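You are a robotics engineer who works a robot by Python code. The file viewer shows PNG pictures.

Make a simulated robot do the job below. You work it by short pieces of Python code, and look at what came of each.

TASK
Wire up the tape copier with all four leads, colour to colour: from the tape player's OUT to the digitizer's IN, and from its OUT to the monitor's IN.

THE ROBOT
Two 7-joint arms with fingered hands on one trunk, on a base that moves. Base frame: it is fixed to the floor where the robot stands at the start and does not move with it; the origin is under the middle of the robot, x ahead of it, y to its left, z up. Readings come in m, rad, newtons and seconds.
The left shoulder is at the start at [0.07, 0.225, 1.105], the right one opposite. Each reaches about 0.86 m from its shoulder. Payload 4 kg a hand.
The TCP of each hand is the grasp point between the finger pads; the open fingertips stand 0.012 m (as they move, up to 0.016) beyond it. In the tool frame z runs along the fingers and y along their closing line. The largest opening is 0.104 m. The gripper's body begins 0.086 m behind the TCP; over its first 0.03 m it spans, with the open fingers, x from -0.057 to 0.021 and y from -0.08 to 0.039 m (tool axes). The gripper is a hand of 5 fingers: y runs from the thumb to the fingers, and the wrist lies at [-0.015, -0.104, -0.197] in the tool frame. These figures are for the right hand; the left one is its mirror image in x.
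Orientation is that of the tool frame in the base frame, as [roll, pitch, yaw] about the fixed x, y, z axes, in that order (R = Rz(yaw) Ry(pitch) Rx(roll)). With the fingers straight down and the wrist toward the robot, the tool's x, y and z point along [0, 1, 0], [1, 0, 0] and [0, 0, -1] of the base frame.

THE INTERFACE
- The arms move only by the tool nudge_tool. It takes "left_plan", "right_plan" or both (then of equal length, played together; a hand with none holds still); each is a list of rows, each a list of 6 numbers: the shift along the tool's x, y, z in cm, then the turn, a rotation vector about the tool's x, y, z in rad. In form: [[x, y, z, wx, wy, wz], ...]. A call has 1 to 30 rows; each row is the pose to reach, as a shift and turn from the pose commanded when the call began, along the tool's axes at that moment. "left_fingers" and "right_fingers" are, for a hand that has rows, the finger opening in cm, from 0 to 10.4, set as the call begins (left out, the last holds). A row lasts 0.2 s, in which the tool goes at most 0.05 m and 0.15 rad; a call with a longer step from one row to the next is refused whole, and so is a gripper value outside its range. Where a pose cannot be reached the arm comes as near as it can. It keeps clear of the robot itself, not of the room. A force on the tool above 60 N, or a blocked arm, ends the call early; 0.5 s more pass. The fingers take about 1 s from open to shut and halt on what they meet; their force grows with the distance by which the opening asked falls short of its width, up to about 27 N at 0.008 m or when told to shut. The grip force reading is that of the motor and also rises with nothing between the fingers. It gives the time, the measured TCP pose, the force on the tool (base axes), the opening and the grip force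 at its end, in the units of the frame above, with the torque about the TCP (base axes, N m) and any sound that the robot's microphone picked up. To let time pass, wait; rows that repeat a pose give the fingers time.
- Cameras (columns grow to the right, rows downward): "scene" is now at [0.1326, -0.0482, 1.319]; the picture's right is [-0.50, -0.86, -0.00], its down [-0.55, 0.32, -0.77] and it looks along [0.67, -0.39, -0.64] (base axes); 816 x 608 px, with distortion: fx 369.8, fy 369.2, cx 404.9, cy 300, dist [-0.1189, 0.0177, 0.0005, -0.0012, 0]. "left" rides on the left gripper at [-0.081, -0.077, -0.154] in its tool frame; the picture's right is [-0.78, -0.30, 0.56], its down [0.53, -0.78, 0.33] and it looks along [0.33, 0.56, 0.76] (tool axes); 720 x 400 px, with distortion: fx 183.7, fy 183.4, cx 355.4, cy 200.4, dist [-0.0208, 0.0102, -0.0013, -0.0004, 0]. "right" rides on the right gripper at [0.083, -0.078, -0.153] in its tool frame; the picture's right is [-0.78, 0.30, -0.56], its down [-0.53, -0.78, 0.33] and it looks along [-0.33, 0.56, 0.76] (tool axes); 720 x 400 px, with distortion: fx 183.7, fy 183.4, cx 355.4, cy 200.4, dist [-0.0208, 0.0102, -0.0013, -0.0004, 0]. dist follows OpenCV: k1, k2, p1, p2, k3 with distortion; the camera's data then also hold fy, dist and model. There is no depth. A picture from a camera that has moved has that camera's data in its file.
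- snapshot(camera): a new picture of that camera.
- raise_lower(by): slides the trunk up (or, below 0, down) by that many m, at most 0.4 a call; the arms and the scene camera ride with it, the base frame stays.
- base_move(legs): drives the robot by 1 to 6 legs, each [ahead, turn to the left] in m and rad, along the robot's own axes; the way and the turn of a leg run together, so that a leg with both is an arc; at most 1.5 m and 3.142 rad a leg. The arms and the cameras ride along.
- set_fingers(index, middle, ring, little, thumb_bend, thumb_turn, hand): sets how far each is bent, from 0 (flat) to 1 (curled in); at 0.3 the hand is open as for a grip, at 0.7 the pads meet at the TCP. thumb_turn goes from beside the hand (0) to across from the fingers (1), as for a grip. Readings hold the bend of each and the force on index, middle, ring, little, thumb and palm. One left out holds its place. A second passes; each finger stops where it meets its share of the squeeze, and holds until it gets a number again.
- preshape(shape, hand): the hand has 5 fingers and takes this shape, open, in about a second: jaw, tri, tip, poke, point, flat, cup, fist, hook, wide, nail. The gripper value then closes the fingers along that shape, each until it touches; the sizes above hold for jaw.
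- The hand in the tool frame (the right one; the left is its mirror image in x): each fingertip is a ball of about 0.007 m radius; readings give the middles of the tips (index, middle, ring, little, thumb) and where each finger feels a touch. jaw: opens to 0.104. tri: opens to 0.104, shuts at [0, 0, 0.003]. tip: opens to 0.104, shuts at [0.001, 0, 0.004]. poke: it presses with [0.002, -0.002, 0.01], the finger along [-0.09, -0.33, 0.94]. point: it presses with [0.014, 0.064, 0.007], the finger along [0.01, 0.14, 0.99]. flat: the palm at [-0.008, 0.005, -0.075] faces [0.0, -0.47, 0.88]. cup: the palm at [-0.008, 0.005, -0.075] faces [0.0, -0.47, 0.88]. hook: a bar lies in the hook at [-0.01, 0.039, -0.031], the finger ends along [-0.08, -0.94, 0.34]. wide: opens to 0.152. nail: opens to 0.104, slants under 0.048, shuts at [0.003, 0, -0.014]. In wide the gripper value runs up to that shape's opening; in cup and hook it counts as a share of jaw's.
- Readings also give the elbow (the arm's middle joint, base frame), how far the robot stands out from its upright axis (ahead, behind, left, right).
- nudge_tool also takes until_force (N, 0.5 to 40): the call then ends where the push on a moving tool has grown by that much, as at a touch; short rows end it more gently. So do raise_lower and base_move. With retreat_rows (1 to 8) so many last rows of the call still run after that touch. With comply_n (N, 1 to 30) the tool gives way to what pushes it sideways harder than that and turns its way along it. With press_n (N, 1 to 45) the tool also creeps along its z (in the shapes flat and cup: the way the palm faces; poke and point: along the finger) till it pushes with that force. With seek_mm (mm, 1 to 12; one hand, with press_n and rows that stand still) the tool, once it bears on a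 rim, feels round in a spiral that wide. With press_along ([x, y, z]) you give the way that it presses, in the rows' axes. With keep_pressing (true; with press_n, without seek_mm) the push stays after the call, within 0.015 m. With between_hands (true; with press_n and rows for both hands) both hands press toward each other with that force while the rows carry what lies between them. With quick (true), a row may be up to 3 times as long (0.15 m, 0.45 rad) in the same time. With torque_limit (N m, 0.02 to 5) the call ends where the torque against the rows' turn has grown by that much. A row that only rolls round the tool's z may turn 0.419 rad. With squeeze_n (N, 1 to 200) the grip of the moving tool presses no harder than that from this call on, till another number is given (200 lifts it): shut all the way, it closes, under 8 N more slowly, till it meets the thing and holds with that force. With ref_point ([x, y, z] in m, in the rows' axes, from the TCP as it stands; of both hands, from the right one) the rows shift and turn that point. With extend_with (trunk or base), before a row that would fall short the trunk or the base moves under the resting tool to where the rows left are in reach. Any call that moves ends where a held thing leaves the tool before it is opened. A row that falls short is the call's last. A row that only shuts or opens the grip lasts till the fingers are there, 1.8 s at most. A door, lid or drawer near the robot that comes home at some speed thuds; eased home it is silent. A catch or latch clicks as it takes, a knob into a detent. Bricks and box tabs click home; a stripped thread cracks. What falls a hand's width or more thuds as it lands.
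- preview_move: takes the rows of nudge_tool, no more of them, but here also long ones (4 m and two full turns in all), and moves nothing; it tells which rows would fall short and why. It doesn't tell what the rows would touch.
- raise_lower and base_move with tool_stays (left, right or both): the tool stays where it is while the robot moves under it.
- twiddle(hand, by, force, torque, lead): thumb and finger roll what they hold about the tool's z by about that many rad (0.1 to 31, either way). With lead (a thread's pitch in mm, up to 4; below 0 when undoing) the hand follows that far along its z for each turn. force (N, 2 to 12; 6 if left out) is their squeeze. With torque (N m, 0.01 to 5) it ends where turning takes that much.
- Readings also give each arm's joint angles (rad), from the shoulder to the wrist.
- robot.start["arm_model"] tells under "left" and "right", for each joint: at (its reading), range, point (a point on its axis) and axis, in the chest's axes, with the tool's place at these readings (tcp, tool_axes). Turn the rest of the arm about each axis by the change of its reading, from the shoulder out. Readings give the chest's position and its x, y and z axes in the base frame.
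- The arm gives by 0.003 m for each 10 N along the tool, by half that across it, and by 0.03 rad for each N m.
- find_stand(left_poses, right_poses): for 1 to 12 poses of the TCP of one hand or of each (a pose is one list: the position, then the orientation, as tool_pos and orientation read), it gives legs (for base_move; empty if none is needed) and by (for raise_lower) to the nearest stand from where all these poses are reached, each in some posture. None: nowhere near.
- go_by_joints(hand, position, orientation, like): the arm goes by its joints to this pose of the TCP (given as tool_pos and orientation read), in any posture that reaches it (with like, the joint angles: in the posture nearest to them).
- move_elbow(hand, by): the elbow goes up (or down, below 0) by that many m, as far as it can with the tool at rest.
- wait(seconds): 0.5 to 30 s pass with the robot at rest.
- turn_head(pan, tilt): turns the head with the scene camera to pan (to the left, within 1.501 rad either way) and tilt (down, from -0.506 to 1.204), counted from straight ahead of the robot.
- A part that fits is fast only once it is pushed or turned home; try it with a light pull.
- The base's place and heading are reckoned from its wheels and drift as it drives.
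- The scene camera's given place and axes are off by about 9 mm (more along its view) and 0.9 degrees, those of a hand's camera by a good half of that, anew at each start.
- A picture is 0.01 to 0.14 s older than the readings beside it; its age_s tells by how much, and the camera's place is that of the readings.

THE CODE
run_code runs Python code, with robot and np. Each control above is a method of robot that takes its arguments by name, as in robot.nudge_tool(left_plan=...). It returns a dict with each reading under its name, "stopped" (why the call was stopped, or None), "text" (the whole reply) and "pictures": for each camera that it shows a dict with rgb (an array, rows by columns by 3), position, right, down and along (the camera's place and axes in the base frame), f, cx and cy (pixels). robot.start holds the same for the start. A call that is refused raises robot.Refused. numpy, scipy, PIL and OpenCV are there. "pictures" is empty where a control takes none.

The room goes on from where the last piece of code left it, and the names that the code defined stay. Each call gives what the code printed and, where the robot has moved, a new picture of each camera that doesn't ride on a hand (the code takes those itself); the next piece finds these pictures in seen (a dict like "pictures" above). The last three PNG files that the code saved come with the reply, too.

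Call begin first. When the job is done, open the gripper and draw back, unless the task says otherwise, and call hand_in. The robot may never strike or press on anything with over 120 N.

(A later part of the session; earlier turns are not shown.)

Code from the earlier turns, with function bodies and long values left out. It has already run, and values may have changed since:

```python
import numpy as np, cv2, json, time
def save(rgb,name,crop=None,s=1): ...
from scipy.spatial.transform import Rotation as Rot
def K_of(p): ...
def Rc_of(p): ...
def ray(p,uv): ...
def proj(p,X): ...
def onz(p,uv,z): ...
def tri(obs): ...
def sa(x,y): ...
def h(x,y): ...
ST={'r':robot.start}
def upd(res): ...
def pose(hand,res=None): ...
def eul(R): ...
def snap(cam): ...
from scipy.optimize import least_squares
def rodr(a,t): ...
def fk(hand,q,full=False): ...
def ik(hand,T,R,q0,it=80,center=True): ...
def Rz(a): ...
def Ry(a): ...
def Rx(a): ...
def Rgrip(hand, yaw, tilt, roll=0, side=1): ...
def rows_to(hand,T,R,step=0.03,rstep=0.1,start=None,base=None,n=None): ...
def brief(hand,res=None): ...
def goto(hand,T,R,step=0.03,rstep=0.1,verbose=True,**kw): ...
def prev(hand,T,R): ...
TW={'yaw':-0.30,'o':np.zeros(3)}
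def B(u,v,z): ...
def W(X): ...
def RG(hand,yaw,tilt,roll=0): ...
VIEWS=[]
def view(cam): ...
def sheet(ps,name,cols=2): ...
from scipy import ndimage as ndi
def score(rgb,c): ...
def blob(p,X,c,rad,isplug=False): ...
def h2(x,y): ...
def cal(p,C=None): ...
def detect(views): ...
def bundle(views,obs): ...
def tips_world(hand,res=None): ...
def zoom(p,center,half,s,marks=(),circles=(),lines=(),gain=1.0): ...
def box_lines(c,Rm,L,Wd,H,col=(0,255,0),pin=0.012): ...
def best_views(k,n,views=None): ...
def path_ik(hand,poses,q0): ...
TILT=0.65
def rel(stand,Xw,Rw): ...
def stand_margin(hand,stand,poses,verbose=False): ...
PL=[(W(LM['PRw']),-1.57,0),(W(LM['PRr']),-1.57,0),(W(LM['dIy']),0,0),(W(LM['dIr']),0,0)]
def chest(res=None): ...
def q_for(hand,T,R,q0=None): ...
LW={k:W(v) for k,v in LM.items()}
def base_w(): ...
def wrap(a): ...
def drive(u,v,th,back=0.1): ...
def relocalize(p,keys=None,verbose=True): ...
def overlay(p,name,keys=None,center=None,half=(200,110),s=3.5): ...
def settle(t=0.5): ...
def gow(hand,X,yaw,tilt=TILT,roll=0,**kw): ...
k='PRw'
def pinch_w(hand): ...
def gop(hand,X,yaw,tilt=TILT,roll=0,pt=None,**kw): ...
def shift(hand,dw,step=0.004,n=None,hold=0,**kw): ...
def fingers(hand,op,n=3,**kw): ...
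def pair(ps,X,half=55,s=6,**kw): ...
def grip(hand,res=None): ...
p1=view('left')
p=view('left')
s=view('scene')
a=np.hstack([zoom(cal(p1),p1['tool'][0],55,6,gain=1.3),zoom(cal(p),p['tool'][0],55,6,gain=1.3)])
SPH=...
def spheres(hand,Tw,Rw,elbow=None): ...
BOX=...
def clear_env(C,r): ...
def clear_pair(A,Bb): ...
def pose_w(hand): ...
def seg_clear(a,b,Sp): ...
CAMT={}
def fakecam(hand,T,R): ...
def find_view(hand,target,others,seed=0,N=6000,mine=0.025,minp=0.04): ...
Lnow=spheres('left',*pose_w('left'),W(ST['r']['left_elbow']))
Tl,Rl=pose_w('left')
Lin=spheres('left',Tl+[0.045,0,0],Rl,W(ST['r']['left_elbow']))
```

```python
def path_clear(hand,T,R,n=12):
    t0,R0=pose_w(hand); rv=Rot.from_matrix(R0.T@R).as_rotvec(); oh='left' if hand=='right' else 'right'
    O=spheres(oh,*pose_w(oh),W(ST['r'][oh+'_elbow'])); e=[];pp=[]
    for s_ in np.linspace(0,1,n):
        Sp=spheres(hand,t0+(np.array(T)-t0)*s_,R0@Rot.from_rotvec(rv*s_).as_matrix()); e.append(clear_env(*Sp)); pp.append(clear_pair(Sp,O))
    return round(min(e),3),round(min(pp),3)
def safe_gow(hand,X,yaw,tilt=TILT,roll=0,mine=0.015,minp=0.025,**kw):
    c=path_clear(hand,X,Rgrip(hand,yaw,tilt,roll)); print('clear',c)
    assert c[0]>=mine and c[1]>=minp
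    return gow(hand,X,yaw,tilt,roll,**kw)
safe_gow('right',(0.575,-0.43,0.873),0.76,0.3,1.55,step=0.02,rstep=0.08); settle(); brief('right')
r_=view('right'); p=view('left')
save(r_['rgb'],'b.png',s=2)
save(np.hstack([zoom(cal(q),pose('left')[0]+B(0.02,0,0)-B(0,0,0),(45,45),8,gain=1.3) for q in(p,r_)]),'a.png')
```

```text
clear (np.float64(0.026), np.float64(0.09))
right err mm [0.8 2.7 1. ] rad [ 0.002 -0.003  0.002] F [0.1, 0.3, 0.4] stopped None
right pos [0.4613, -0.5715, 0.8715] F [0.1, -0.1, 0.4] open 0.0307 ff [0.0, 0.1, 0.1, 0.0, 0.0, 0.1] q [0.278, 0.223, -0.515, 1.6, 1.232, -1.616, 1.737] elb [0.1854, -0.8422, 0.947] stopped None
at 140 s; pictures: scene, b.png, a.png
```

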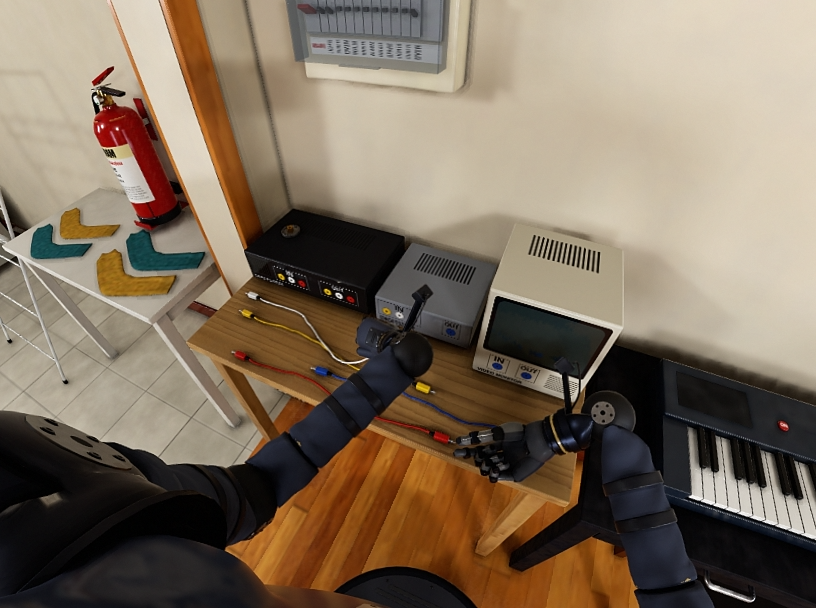

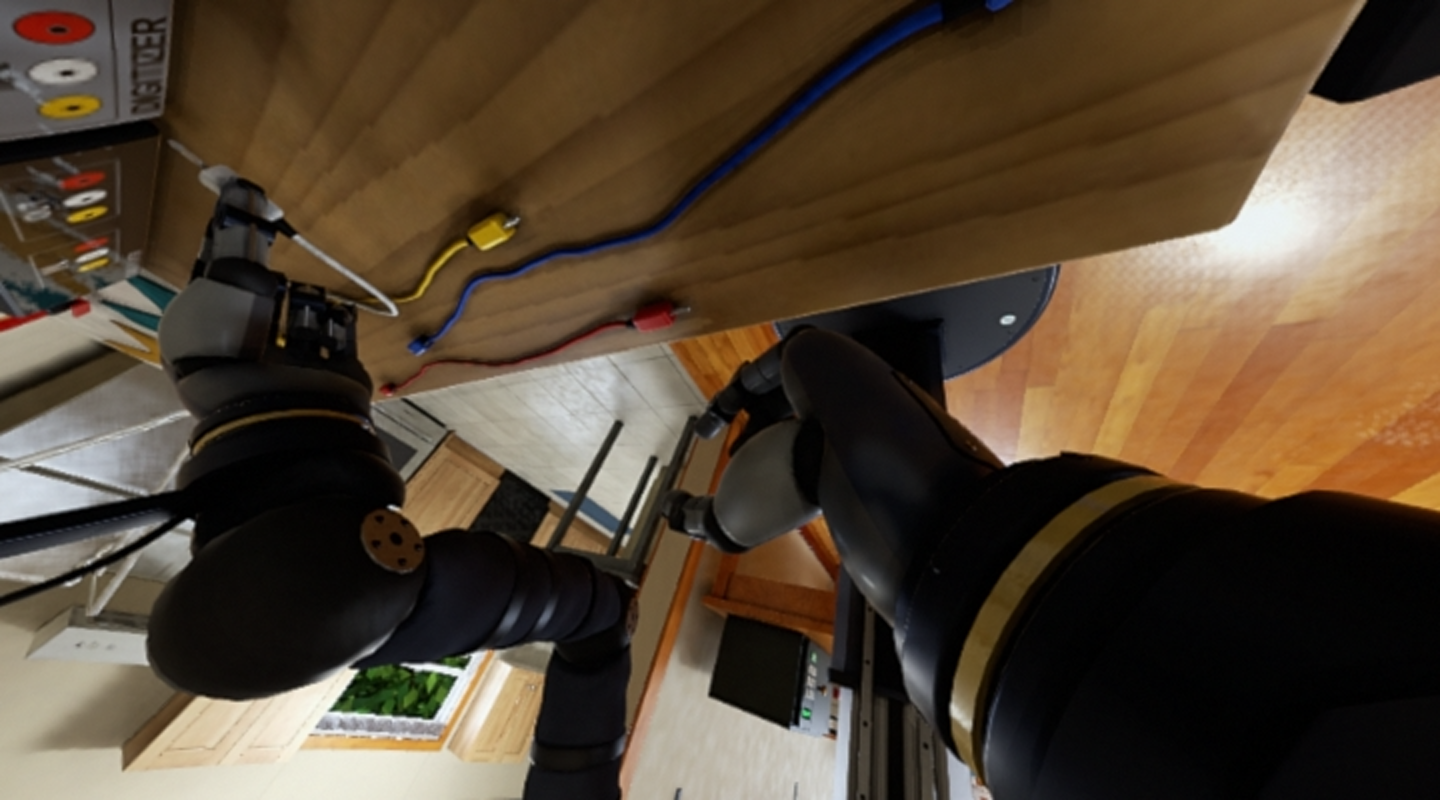

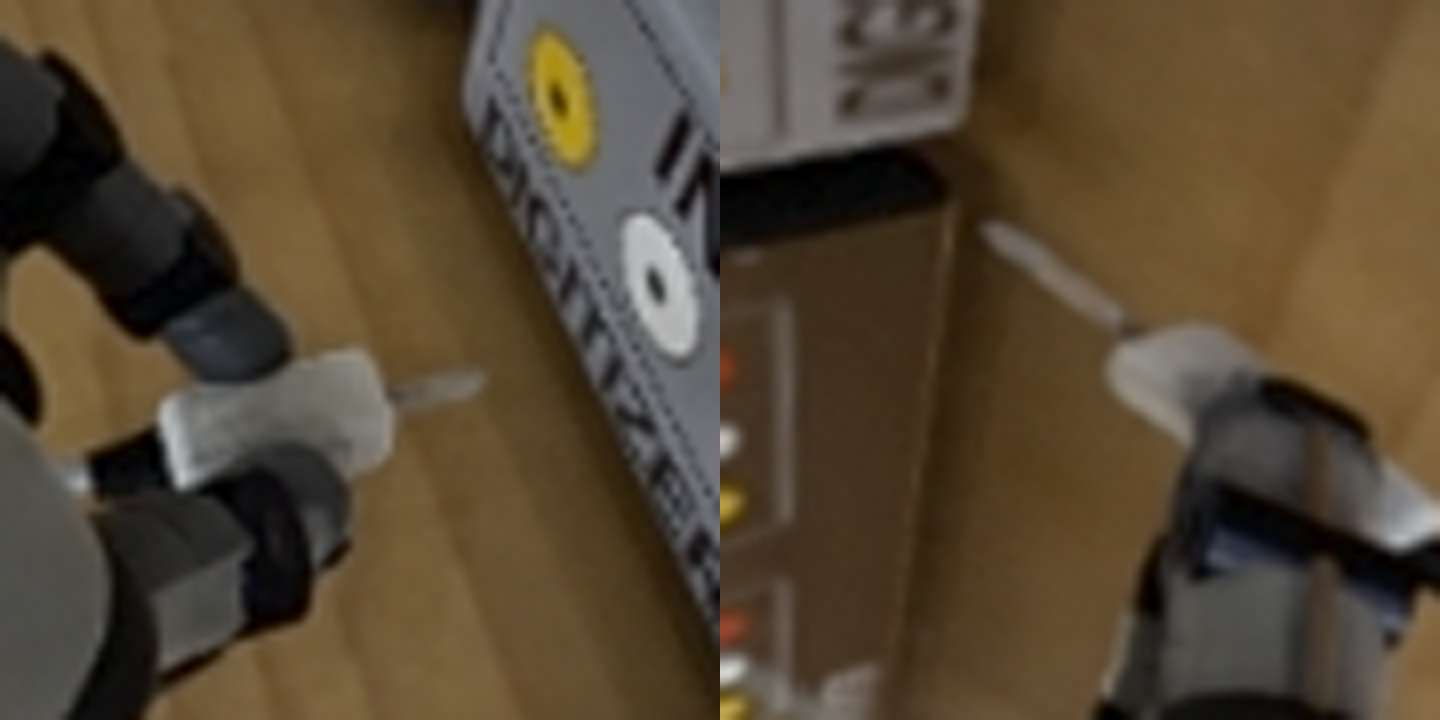

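```python
def camW(p):
    q=cal(p); o=dict(q); o['position']=W(q['position']); o['right'],o['down'],o['along']=(Rz(-TW['yaw'])@Rc_of(q)).T; return o
def vview(q,target,half=(0.05,0.035),ppm=7000,up=(0,0,1),gain=1.3):
    c=np.array(q['position']); a=np.array(target)-c; d=np.linalg.norm(a); a/=d
    r=np.cross(a,up); r/=np.linalg.norm(r); dn=np.cross(a,r); f=ppm*d; w=int(2*half[0]*ppm); h_=int(2*half[1]*ppm)
    v=dict(position=c,right=r,down=dn,along=a,f=f,fy=f,cx=(w-1)/2,cy=(h_-1)/2,dist=np.zeros(5))
    xx,yy=np.meshgrid((np.arange(w)-v['cx'])/f,(np.arange(h_)-v['cy'])/f)
    D=(xx[...,None]*r+yy[...,None]*dn+a)@Rc_of(q); x=D[...,0]/D[...,2]; y=D[...,1]/D[...,2]
    k1,k2,p1,p2,k3=q['dist']; r2=x*x+y*y; rad=1+k1*r2+k2*r2**2
    mx=q['f']*(x*rad+2*p1*x*y+p2*(r2+2*x*x))+q['cx']; my=q['fy']*(y*rad+p1*(r2+2*y*y)+2*p2*x*y)+q['cy']
    im=cv2.remap(q['rgb'],mx.astype(np.float32),my.astype(np.float32),cv2.INTER_CUBIC)
    v['raw']=im; v['rgb']=(255*(im/255.)**(1/gain)).astype(np.uint8); return v
def draw(v,lines=(),marks=(),grid=False):
    im=v['rgb'].copy(); P=lambda X:tuple(int(round(x*16)) for x in proj(v,X))
    for X,Y,col in lines: cv2.line(im,P(X),P(Y),col,1,cv2.LINE_AA,4)
    for X,col in marks: cv2.circle(im,P(X),40,col,-1,cv2.LINE_AA,4)
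    return im
def sock_obs(q,k):
    X=LW[k]; uv=proj(q,X); H,Wd=q['rgb'].shape[:2]
    if (X-q['position'])@q['along']<0.03 or not(5<uv[0]<Wd-5 and 5<uv[1]<H-5): return None
    g=(np.arange(161)-80)*0.0002; vv,zz=np.meshgrid(g,g)
    P=np.stack([np.full_like(vv,X[0]),X[1]+vv,X[2]+zz],-1).reshape(-1,3); m=proj(q,P).reshape(161,161,2).astype(np.float32)
    im=cv2.remap(q['rgb'],m[...,0],m[...,1],cv2.INTER_CUBIC); sc=score(im,k[-1]); rr=np.hypot(vv,zz)
    ins=np.median(sc[(rr<0.008)&(rr>0.004)]); out=np.median(sc[rr>0.014])
    if ins-out<20: return None
    mk=ndi.binary_fill_holes(sc>(ins+out)/2); mk=cv2.morphologyEx(mk.astype(np.uint8),cv2.MORPH_OPEN,cv2.getStructuringElement(cv2.MORPH_ELLIPSE,(31,31)))>0
    if mk.sum()==0: return None
    rad=np.sqrt(mk.sum()/np.pi)*0.0002; c=np.array([vv[mk].mean(),zz[mk].mean()])
    circ=(np.hypot(vv-c[0],zz-c[1])<rad); iou=(circ&mk).sum()/(circ|mk).sum()
    if not(0.0088<rad<0.0118) or iou<0.85: return None
    return proj(q,X+np.r_[0,c]),c,rad,iou
def anchor(q,keys,verbose=True):
    for it in range(2):
        ob=[(k,sock_obs(q,k)) for k in keys]; ob=[(k,o) for k,o in ob if o is not None]
        if not ob: print('no anchor'); return q
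        if verbose and it==0: print([(k,(o[1]*1000).round(1).tolist(),round(float(o[3]),2)) for k,o in ob])
        d=[ray(q,o[0]) for k,o in ob]; e=[(LW[k]-q['position'])/np.linalg.norm(LW[k]-q['position']) for k,o in ob]
        so=least_squares(lambda x:np.r_[((np.array(d)@Rot.from_rotvec(x).as_matrix().T-np.array(e))/0.001).ravel(),x/0.01],np.zeros(3))
        q=dict(q); q['right'],q['down'],q['along']=(Rot.from_rotvec(so.x).as_matrix()@Rc_of(q)).T
        if verbose and it==0: print(' rot',so.x.round(4))
    return q
def plug_lines(tip,ax,yv,col=(0,255,0)):
    ax=ax/np.linalg.norm(ax); y=yv-ax*(yv@ax); y/=np.linalg.norm(y); Rm=np.c_[ax,y,np.cross(ax,y)]
    c=tip-ax*(PIN+PL/2)
    return box_lines(c,Rm,PL,0.013,0.013,col,pin=PIN)+[(c-ax*PL/2,c-ax*(PL/2+BOOT),(255,0,255))]
PL=0.026; PIN=0.014; BOOT=0.010
qa=anchor(camW(p),['dIy','dIw','dIr','dOb']); qb=anchor(camW(r_),['dIy','dIw','dIr'])
tg=np.array([0.795,-0.2075,0.822])
va=vview(qa,tg,up=(0,1,0)); vb=vview(qb,tg)
mk=[(LW[k],(0,255,0)) for k in('dIy','dIw','dIr')]
save(np.hstack([draw(va,marks=mk),draw(vb,marks=mk)]),'a.png')
```

```text
[('dIy', [-2.7, 4.2], 0.94), ('dIw', [-1.4, 3.6], 0.98), ('dIr', [-1.0, 3.4], 0.98), ('dOb', [1.0, 3.0], 0.97)]
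 rot [-0.0004  0.0073  0.003 ]
[('dIy', [-0.4, 0.4], 0.95), ('dIw', [0.8, 0.3], 0.98), ('dIr', [0.6, -0.0], 0.99)]
 rot [-0.0016 -0.0019  0.0005]
at 140 s; pictures: a.png
```

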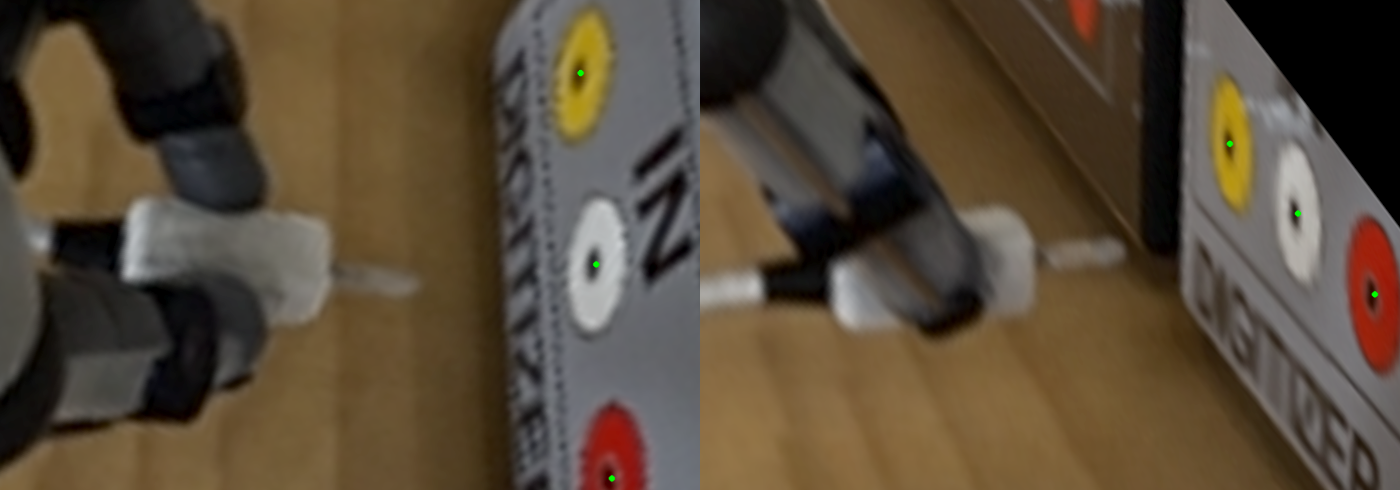

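```python
def measure(va,vb,A,Bb):
    X=[tri([(va,a),(vb,b)]) for a,b in zip(A,Bb)]
    for x,e in X: print(x,e)
    tip=X[0][0]; ax=tip-X[-1][0]; print('len',np.linalg.norm(ax)); ax/=np.linalg.norm(ax)
    print('yaw %.3f pitch %.3f'%(np.arctan2(ax[1],ax[0]),np.arcsin(ax[2])))
    return tip,ax
tip,ax=measure(va,vb,[(421,284),(332,272),(52,241)],[(427,250),(335,258),(62,284)])
t,R=pose_w('left'); print('tool frame tip',R.T@(tip-t),'axis',R.T@ax,'pinch',pinch_w('left'))
L_=plug_lines(tip,ax,R[:,1])
save(np.hstack([draw(va,L_,mk),draw(vb,L_,mk)]),'a.png')
```

```text
[ 0.8053 -0.2126  0.8222] [array([-1.5, -0.2]), array([ 1.4, -0.4])]
[ 0.7921 -0.2119  0.8219] [array([-2.2, -0.4]), array([ 2.2, -0.4])]
[ 0.7534 -0.2107  0.8212] [array([-1.2, -0.3]), array([ 1.2, -0. ])]
len 0.051884915262067725
yaw -0.037 pitch 0.019
tool frame tip [-0.0232 -0.004   0.0254] axis [-0.8079 -0.036   0.5882] pinch [ 0.7736 -0.2086  0.8256]
at 140 s; pictures: a.png
```

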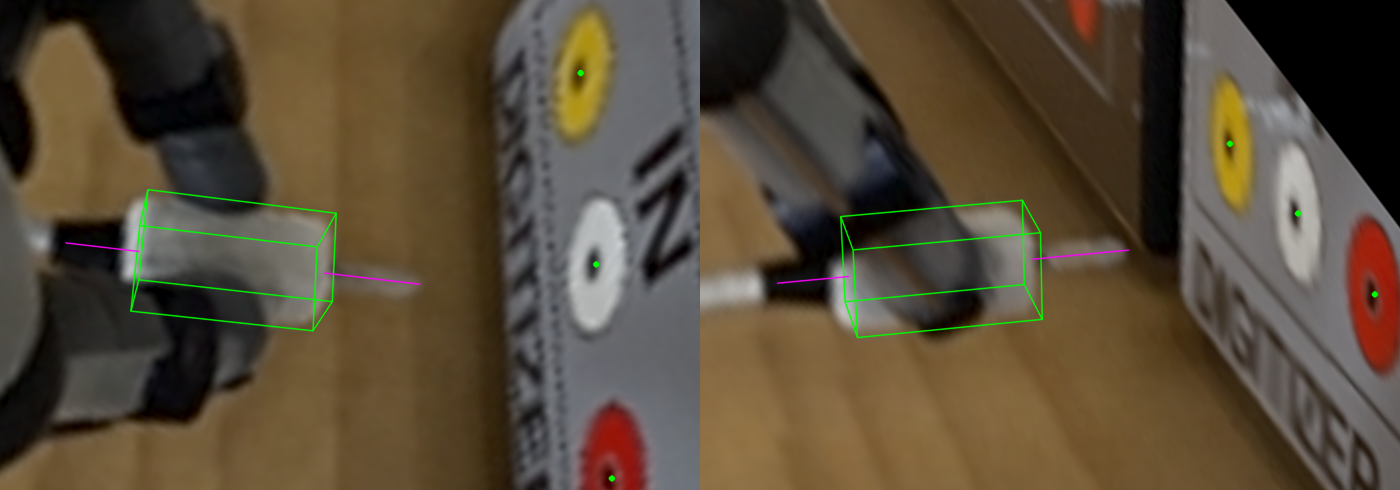

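```python
PL=0.028
def rot_between(a,b):
    c=np.cross(a,b); s_=np.linalg.norm(c)
    return np.eye(3) if s_<1e-9 else rodr(c/s_,np.arctan2(s_,a@b))
def delta_rows(hand,pivot,dR,dt,n):
    t,R=pose_w(hand); rv=Rot.from_matrix(dR).as_rotvec(); rows=[]
    for i in range(1,n+1):
        s_=i/n; Ri=Rot.from_rotvec(rv*s_).as_matrix(); ti=pivot+Ri@(t-pivot)+dt*s_
        rows.append([float(x) for x in np.r_[100*R.T@(ti-t),R.T@rv*s_]])
    return rows
HELD={}
def align(hand,tip,ax,goal,gax=(1,0,0),**kw):
    t,R=pose_w(hand); HELD[hand]=(R.T@(tip-t),R.T@ax)
    dR=rot_between(ax,np.array(gax,float)); dt=np.array(goal)-tip
    n=max(2,int(np.ceil(max(np.linalg.norm(dt)/0.004,np.linalg.norm(Rot.from_matrix(dR).as_rotvec())/0.04))))
    res=upd(robot.nudge_tool(**{hand+'_plan':delta_rows(hand,tip,dR,dt,n)},**kw)); settle(0.6)
    if res['stopped']: print(res['stopped'])
def look(hand,k,keys,back=0.018,name='a.png',model=None,keys2=None):
    oh='left' if hand=='right' else 'right'
    pa=view(hand); pb=view(oh)
    qa=anchor(camW(pa),keys); qb=anchor(camW(pb),keys2 or keys)
    tg=LW[k]-[back,0,0]
    va=vview(qa,tg,up=(0,1,0)); vb=vview(qb,tg)
    mk=[(LW[x],(0,255,0)) for x in keys]
    ln=[(LW[k]-[0.075,0,0],LW[k]-[0.062,0,0],(0,255,255))]
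    top=np.hstack([draw(va,marks=mk),draw(vb,marks=mk)])
    ln=[(LW[k]-[0.08,0,0],LW[k],(0,255,255))]
    if model is not None: ln+=plug_lines(model[0],model[1],pose_w(hand)[1][:,1])
    save(np.vstack([top,np.hstack([draw(va,ln),draw(vb,ln)])]),name)
    return va,vb
DK=['dIy','dIw','dIr','dOb']
align('left',tip,ax,LW['dIw']-[0.005,0,0]); grip('left')
va,vb=look('left','dIw',DK,back=0.025)
```

```text
left open 0.0062 gf 13.8 ff [14.1, 0.0, 0.1, 0.0, 14.1, 0.1] tips [-0.0008, 0.0079, 0.0041] [-0.0007, -0.0145, 0.0033] touch [[-0.0008, 0.0043, 0.004], None, None, None, [-0.0012, -0.0092, 0.0025]] F [-0.3, -0.1, 0.0] stopped None
[('dIy', [-5.0, 5.5], 0.88), ('dIw', [-2.9, 4.9], 0.92), ('dIr', [-2.0, 5.0], 0.96)]
 rot [0.0055 0.0074 0.0042]
[('dIy', [-0.0, 0.9], 0.94), ('dIw', [1.3, 0.1], 0.91), ('dIr', [1.0, -0.1], 0.99)]
 rot [-0.0029 -0.0041  0.001 ]
at 143 s; pictures: scene, a.png
```

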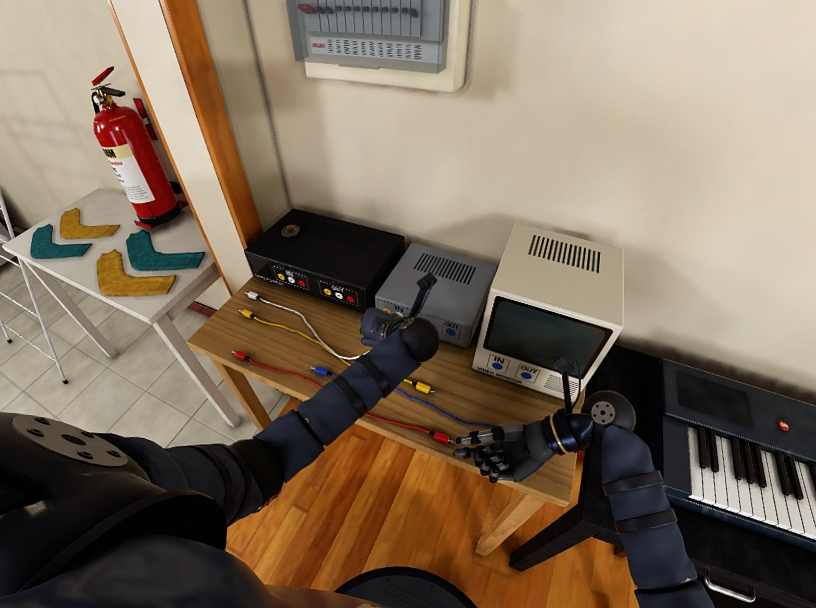

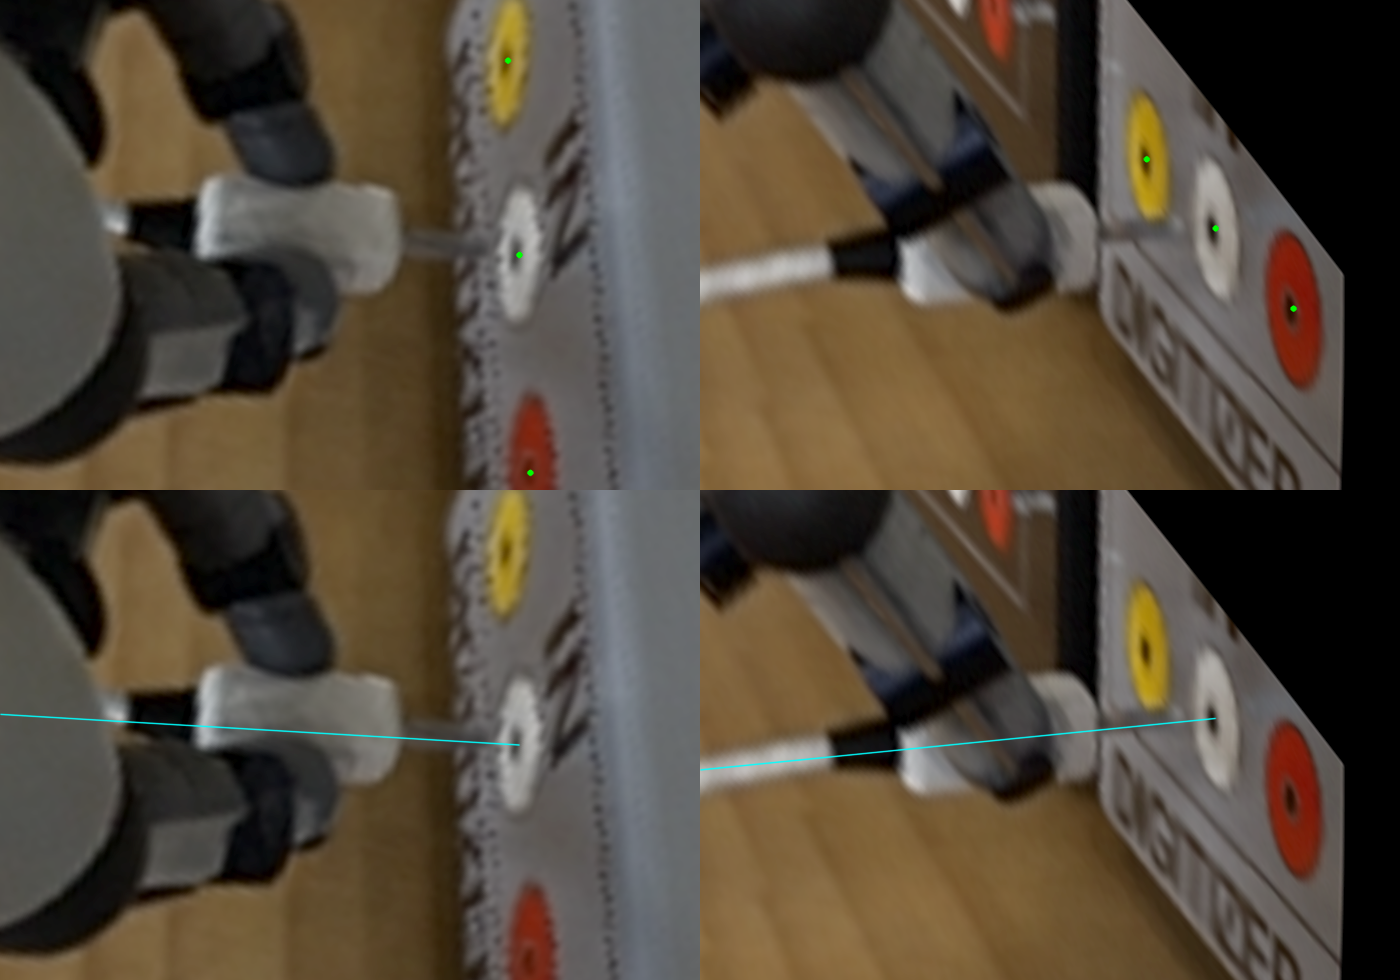

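```python
tip,ax=measure(va,vb,[(490,247),(402,241),(128,220)],[(480,226),(398,233),(132,261)])
print(tip-LW['dIw'])
align('left',tip,ax,LW['dIw']-[0.003,0,0])
p0=pinch_w('left')
res=shift('left',(0.018,0,0),step=0.001,until_force=4); print(res['text'].split('\n')[-3:]); grip('left'); print((pinch_w('left')-p0)*1000)
settle(); grip('left')
va,vb=look('left','dIw',DK,back=0.02)
```

```text
[ 0.8274 -0.2068  0.8241] [array([-2.2, -0.5]), array([ 2.3, -0.4])]
[ 0.8147 -0.2068  0.8242] [array([-0.2, -0.1]), array([ 0.2, -0. ])]
[ 0.7759 -0.2059  0.8236] [array([0.4, 0.1]), array([-0.4, -0. ])]
len 0.051523709345351616
yaw -0.018 pitch 0.008
[-0.0048  0.0007  0.0006]
['chest axes: [[0.9699, -0.2435, 0.0], [0.2435, 0.9699, -0.0002], [0.0, 0.0002, 1.0]]', 'head pan, tilt: [0.398, 0.801]', "stopped in row 12 (left hand): the force on the tool changed by as much as was asked; the commanded pose now lies on the row's line, as far along as the tool got"]
left open 0.0063 gf 14.0 ff [14.1, 0.1, 0.0, 0.1, 13.1, 0.0] tips [-0.0008, 0.0079, 0.0041] [-0.0011, -0.0139, 0.0027] touch [[-0.0006, 0.0043, 0.0042], None, None, None, [-0.0013, -0.0089, 0.0028]] F [0.1, 1.7, -0.7] stopped stopped in row 12 (left hand): the force on the tool changed by as much as was asked; the commanded pose now lies on the row's line, as far along as the tool got
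[ 9.5376 -0.505   0.3   ]
left open 0.0063 gf 14.0 ff [14.3, 0.0, 0.0, 0.1, 13.2, 0.0] tips [-0.0008, 0.0079, 0.0041] [-0.0011, -0.0139, 0.0027] touch [[-0.0005, 0.004, 0.004], None, None, None, [-0.0009, -0.0094, 0.0031]] F [-0.4, 1.2, -1.0] stopped None
[('dIy', [-5.3, 6.5], 0.89), ('dIr', [-1.8, 6.7], 0.94)]
 rot [0.0047 0.0085 0.0006]
[('dIr', [0.9, -0.5], 0.97)]
 rot [ 0.0001 -0.0004 -0.0009]
at 147 s; pictures: scene, a.png
```

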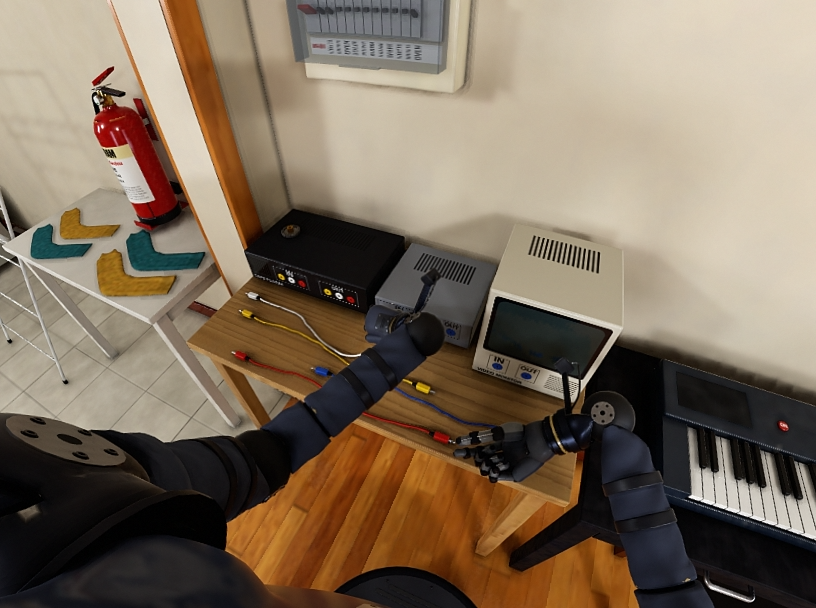

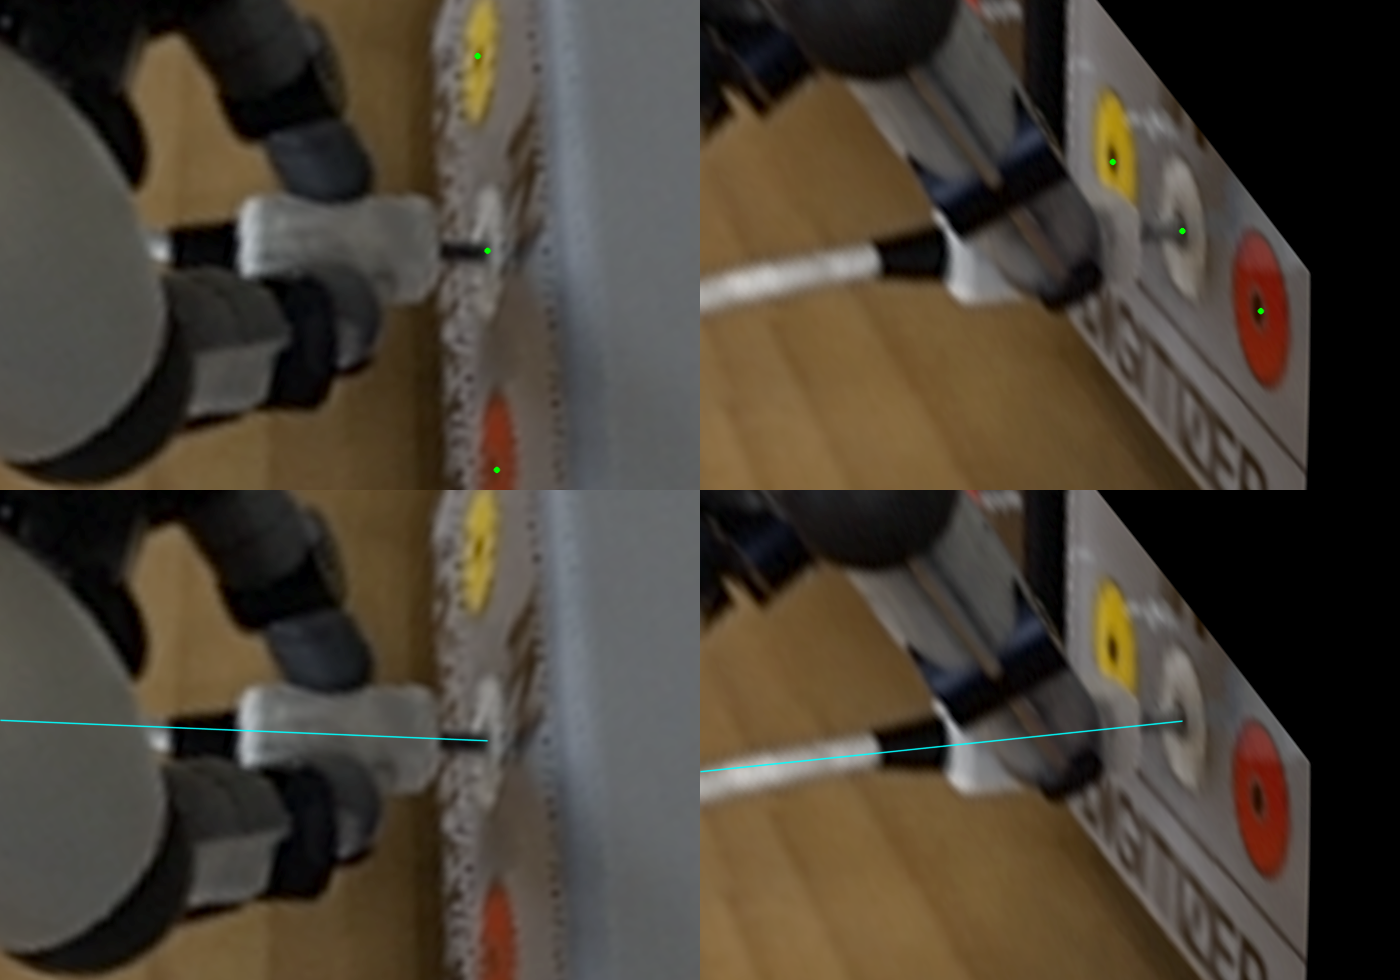

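```python
def sounds(res): return [l for l in res['text'].split('\n') if 'sound' in l or 'heard' in l or 'click' in l]
def Fw(hand,res=None):
    res=res or ST['r']; return (np.array(res.get(hand+'_mean force',res[hand+'_contact_force']))@Rz(TW['yaw'])).round(1)
res=shift('left',(0.010,0,0),step=0.001,until_force=12); print(res['text'].split('\n')[-2:],sounds(res)); grip('left'); print((pinch_w('left')-p0)*1000,Fw('left'))
settle(); print(Fw('left'))
va,vb=look('left','dIw',DK,back=0.02)
```

```text
['chest axes: [[0.97, -0.2432, 0.0015], [0.2432, 0.97, -0.0001], [-0.0014, 0.0005, 1.0]]', 'head pan, tilt: [0.398, 0.801]'] []
left open 0.0073 gf 14.1 ff [15.2, 0.0, 0.0, 0.0, 14.4, 0.0] tips [-0.0003, 0.0089, 0.0038] [0.0011, -0.0134, 0.002] touch [[-0.0008, 0.0052, 0.0046], None, None, None, [0.0001, -0.0079, 0.0021]] F [-10.4, 3.3, 1.8] stopped None
[14.8307  0.1613  0.3918] [-10.9   0.6   1.8]
[-10.1   0.6   0.9]
[('dIr', [-1.9, 7.3], 0.91)]
 rot [0.0017 0.0075 0.002 ]
[('dIr', [2.9, -1.5], 0.96)]
 rot [ 0.0006 -0.0015 -0.0028]
at 150 s; pictures: scene, a.png
```

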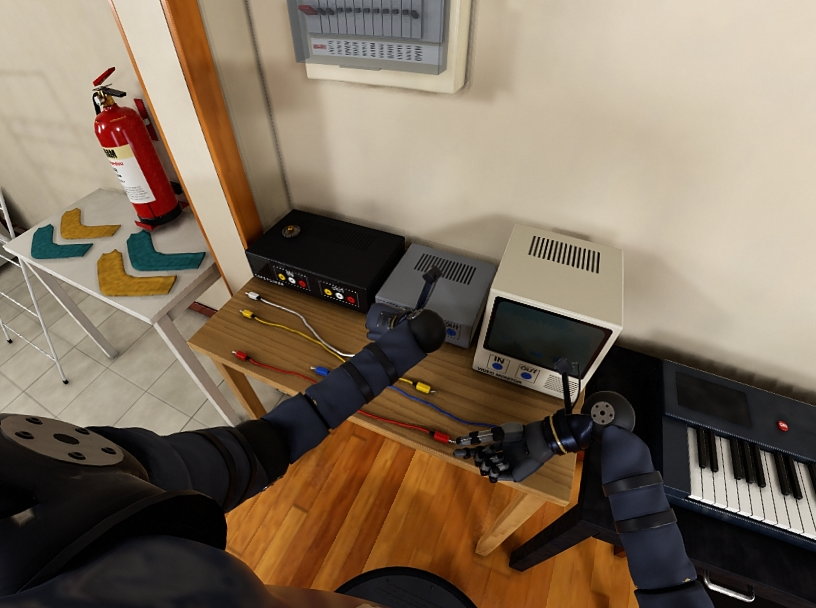

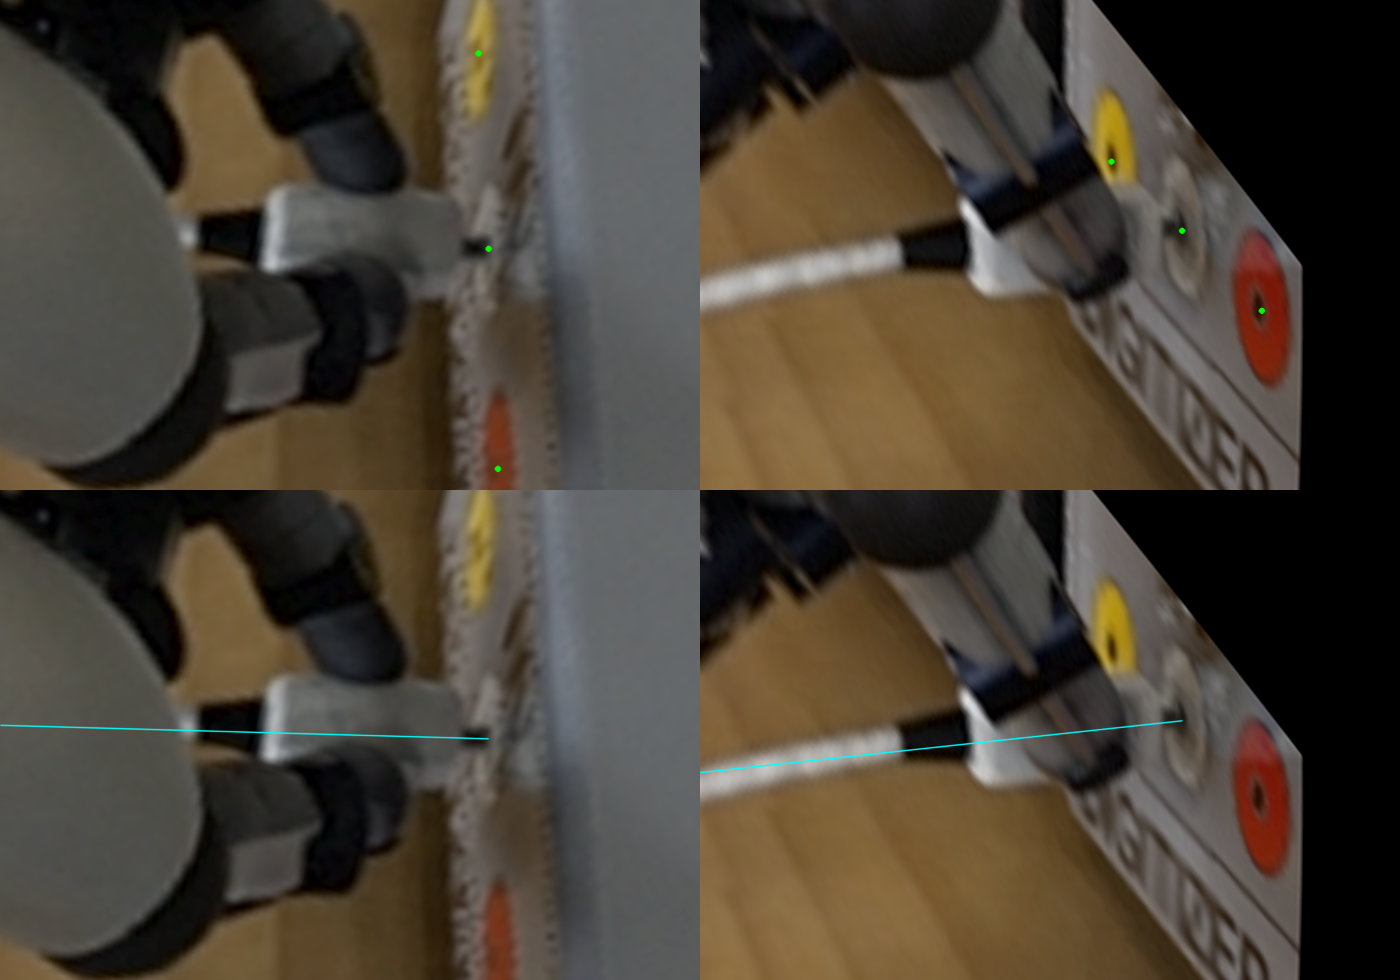

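```python
def dev_shift(s0,s1):
    out={}
    for nm,X in(('tape',(0.9,0.1,0.878)),('dig',(0.93,-0.29,0.868)),('mon',(0.9,-0.5,1.035)),('monf',(0.785,-0.48,0.83))):
        uv=proj(camW(s0),np.array(X)).astype(int); a=[cv2.cvtColor(s_['rgb'],cv2.COLOR_RGB2GRAY)[uv[1]-16:uv[1]+16,uv[0]-24:uv[0]+24].astype(np.float32) for s_ in(s0,s1)]
        try: out[nm]=cv2.findTransformECC(a[0],a[1],np.eye(2,3,dtype=np.float32),cv2.MOTION_TRANSLATION)[1][:,2].round(2)
        except Exception as e: out[nm]=None
    return out
s1=view('scene'); print(dev_shift(s,s1))
fingers('left',0,n=3,squeeze_n=24); grip('left'); print(Fw('left'))
for i in range(3):
    res=shift('left',(0.002,0,0),step=0.001,hold=2,until_force=8); print(res['stopped'],sounds(res),(pinch_w('left')-p0)*1000,Fw('left'))
    if Fw('left')[0]<-16: break
grip('left')
va,vb=look('left','dIw',DK,back=0.02)
s2=view('scene'); print(dev_shift(s,s2))
```

```text
{'tape': array([0.65, 0.16], dtype=float32), 'dig': array([-0.11,  0.83], dtype=float32), 'mon': array([-0.09,  0.54], dtype=float32), 'monf': array([0.  , 0.19], dtype=float32)}
left open 0.0046 gf 23.8 ff [23.2, 0.0, 0.1, 0.0, 22.7, 0.1] tips [-0.0007, 0.0084, 0.0052] [-0.0003, -0.0128, 0.0019] touch [[-0.001, 0.0057, 0.0044], None, None, None, [0.0006, -0.0069, 0.003]] F [-9.1, 2.7, 1.3] stopped None
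[-10.    0.7   1.1]
None ['heard: snap'] [18.6802  0.8515 -0.2082] [-8.1  0.8  1. ]
None [] [20.1944  1.3509 -0.8143] [-10.4   0.2   0.6]
None [] [20.7479  1.1944 -0.7184] [-14.5  -0.    0.5]
left open 0.0045 gf 23.8 ff [23.2, 0.0, 0.0, 0.0, 23.3, 0.1] tips [-0.0007, 0.0084, 0.0052] [0.0011, -0.0118, 0.0022] touch [[-0.0012, 0.0064, 0.0046], None, None, None, [0.0012, -0.0068, 0.0025]] F [-14.9, 4.8, 1.1] stopped None
[('dIr', [-1.7, 7.2], 0.9)]
 rot [0.0004 0.0063 0.0015]
[('dIr', [2.7, -1.4], 0.95)]
 rot [ 0.0006 -0.0014 -0.0026]
{'tape': array([0.72, 0.29], dtype=float32), 'dig': array([-0.37,  1.06], dtype=float32), 'mon': array([-0.15,  0.53], dtype=float32), 'monf': array([-0.02,  0.08], dtype=float32)}
at 154 s; pictures: scene, a.png
```

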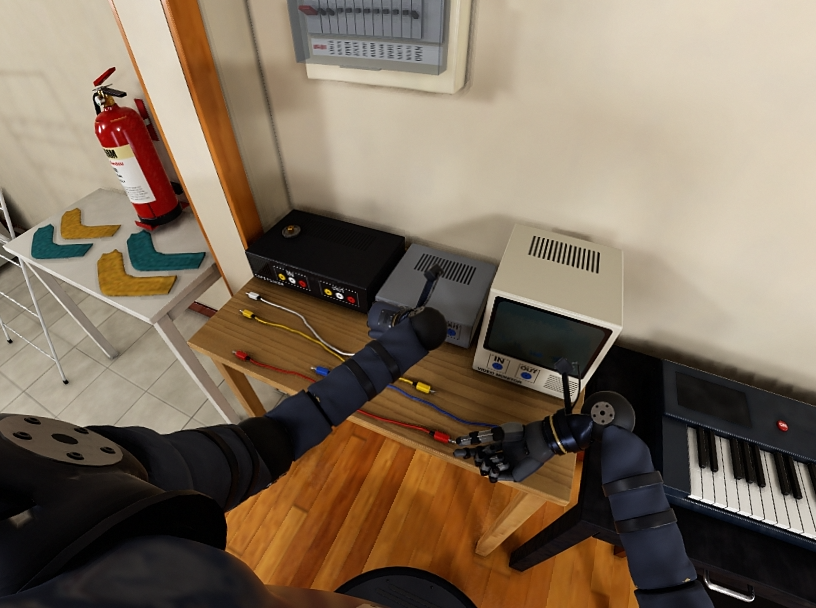

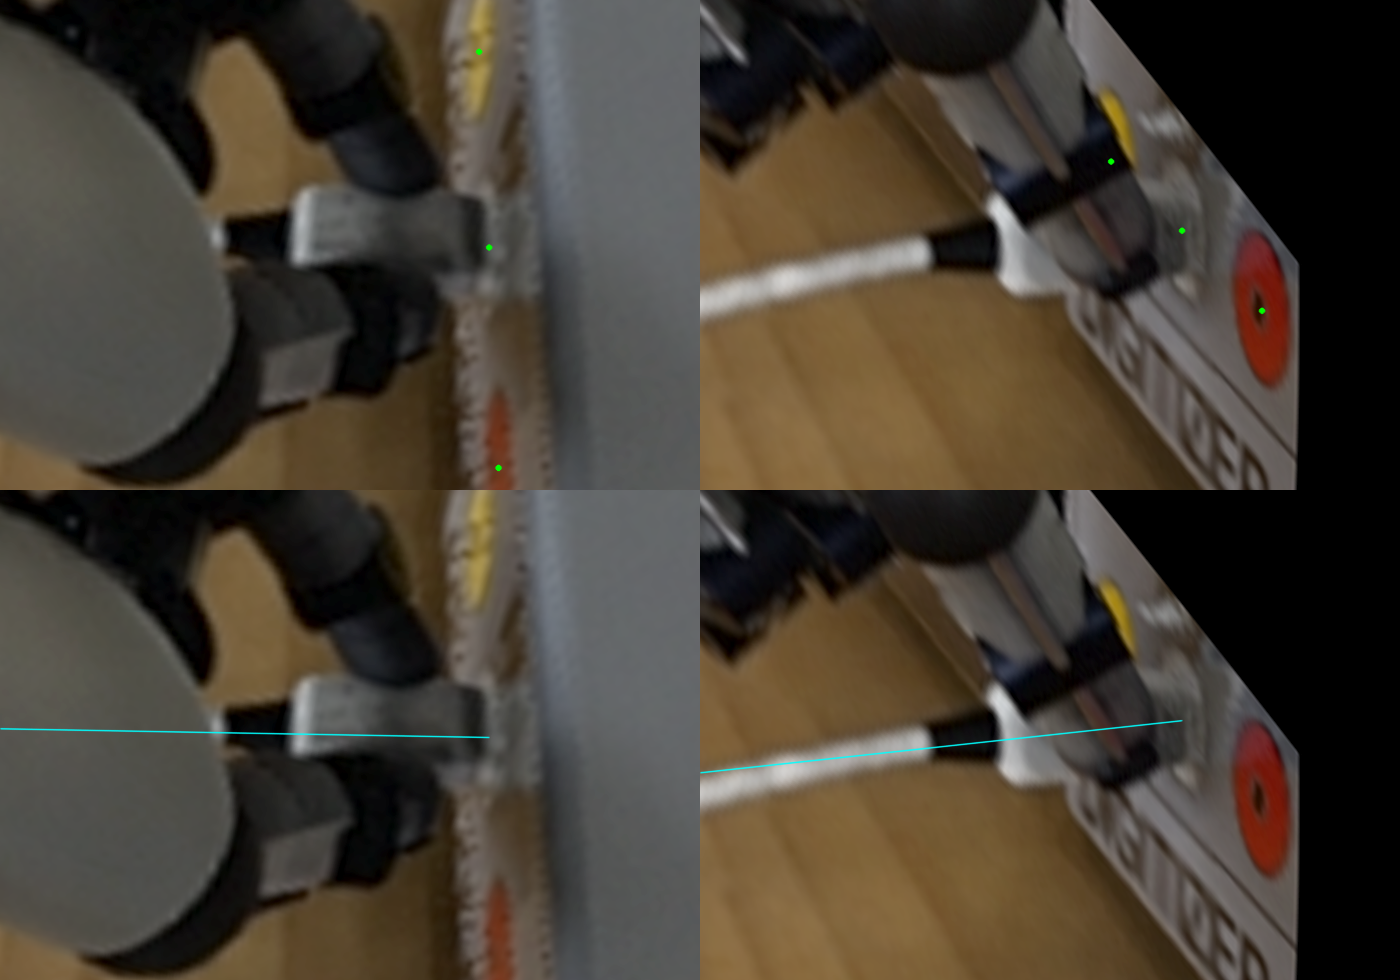

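```python
def unload(hand):
    for i in range(5):
        settle(0.5); F=Fw(hand); print('unload',F)
        if abs(F[0])<1.5: break
        shift(hand,(F[0]*0.00038,0,0),step=0.002)
unload('left')
fingers('left',2.2,n=4); grip('left')
shift('left',(-0.012,0,0.03),step=0.005,until_force=4); print(ST['r']['stopped'])
shift('left',(-0.03,0,0.04),step=0.01); settle()
va,vb=look('left','dIw',DK,back=0.02)
save(VIEWS[-2]['rgb'],'b.png',s=2)
```

```text
unload [-14.8   0.    0.7]
unload [-5.2  0.5  0.2]
unload [-2.1  0.   0. ]
unload [-0.8 -0.1  0.2]
left open 0.0224 gf 0.1 ff [0.0, 0.0, 0.0, 0.0, 0.0, 0.1] tips [0.0001, 0.0176, 0.0045] [0.0003, -0.0189, 0.0035] touch None F [0.2, -0.3, -0.5] stopped None
None
[('dIy', [-3.0, 5.6], 0.86), ('dIr', [-0.4, 5.5], 0.94), ('dOb', [1.6, 5.1], 0.94)]
 rot [-0.0005  0.0061  0.0008]
[('dIr', [5.8, -1.3], 0.98)]
 rot [-0.003  -0.0012 -0.0055]
at 163 s; pictures: scene, a.png, b.png
```

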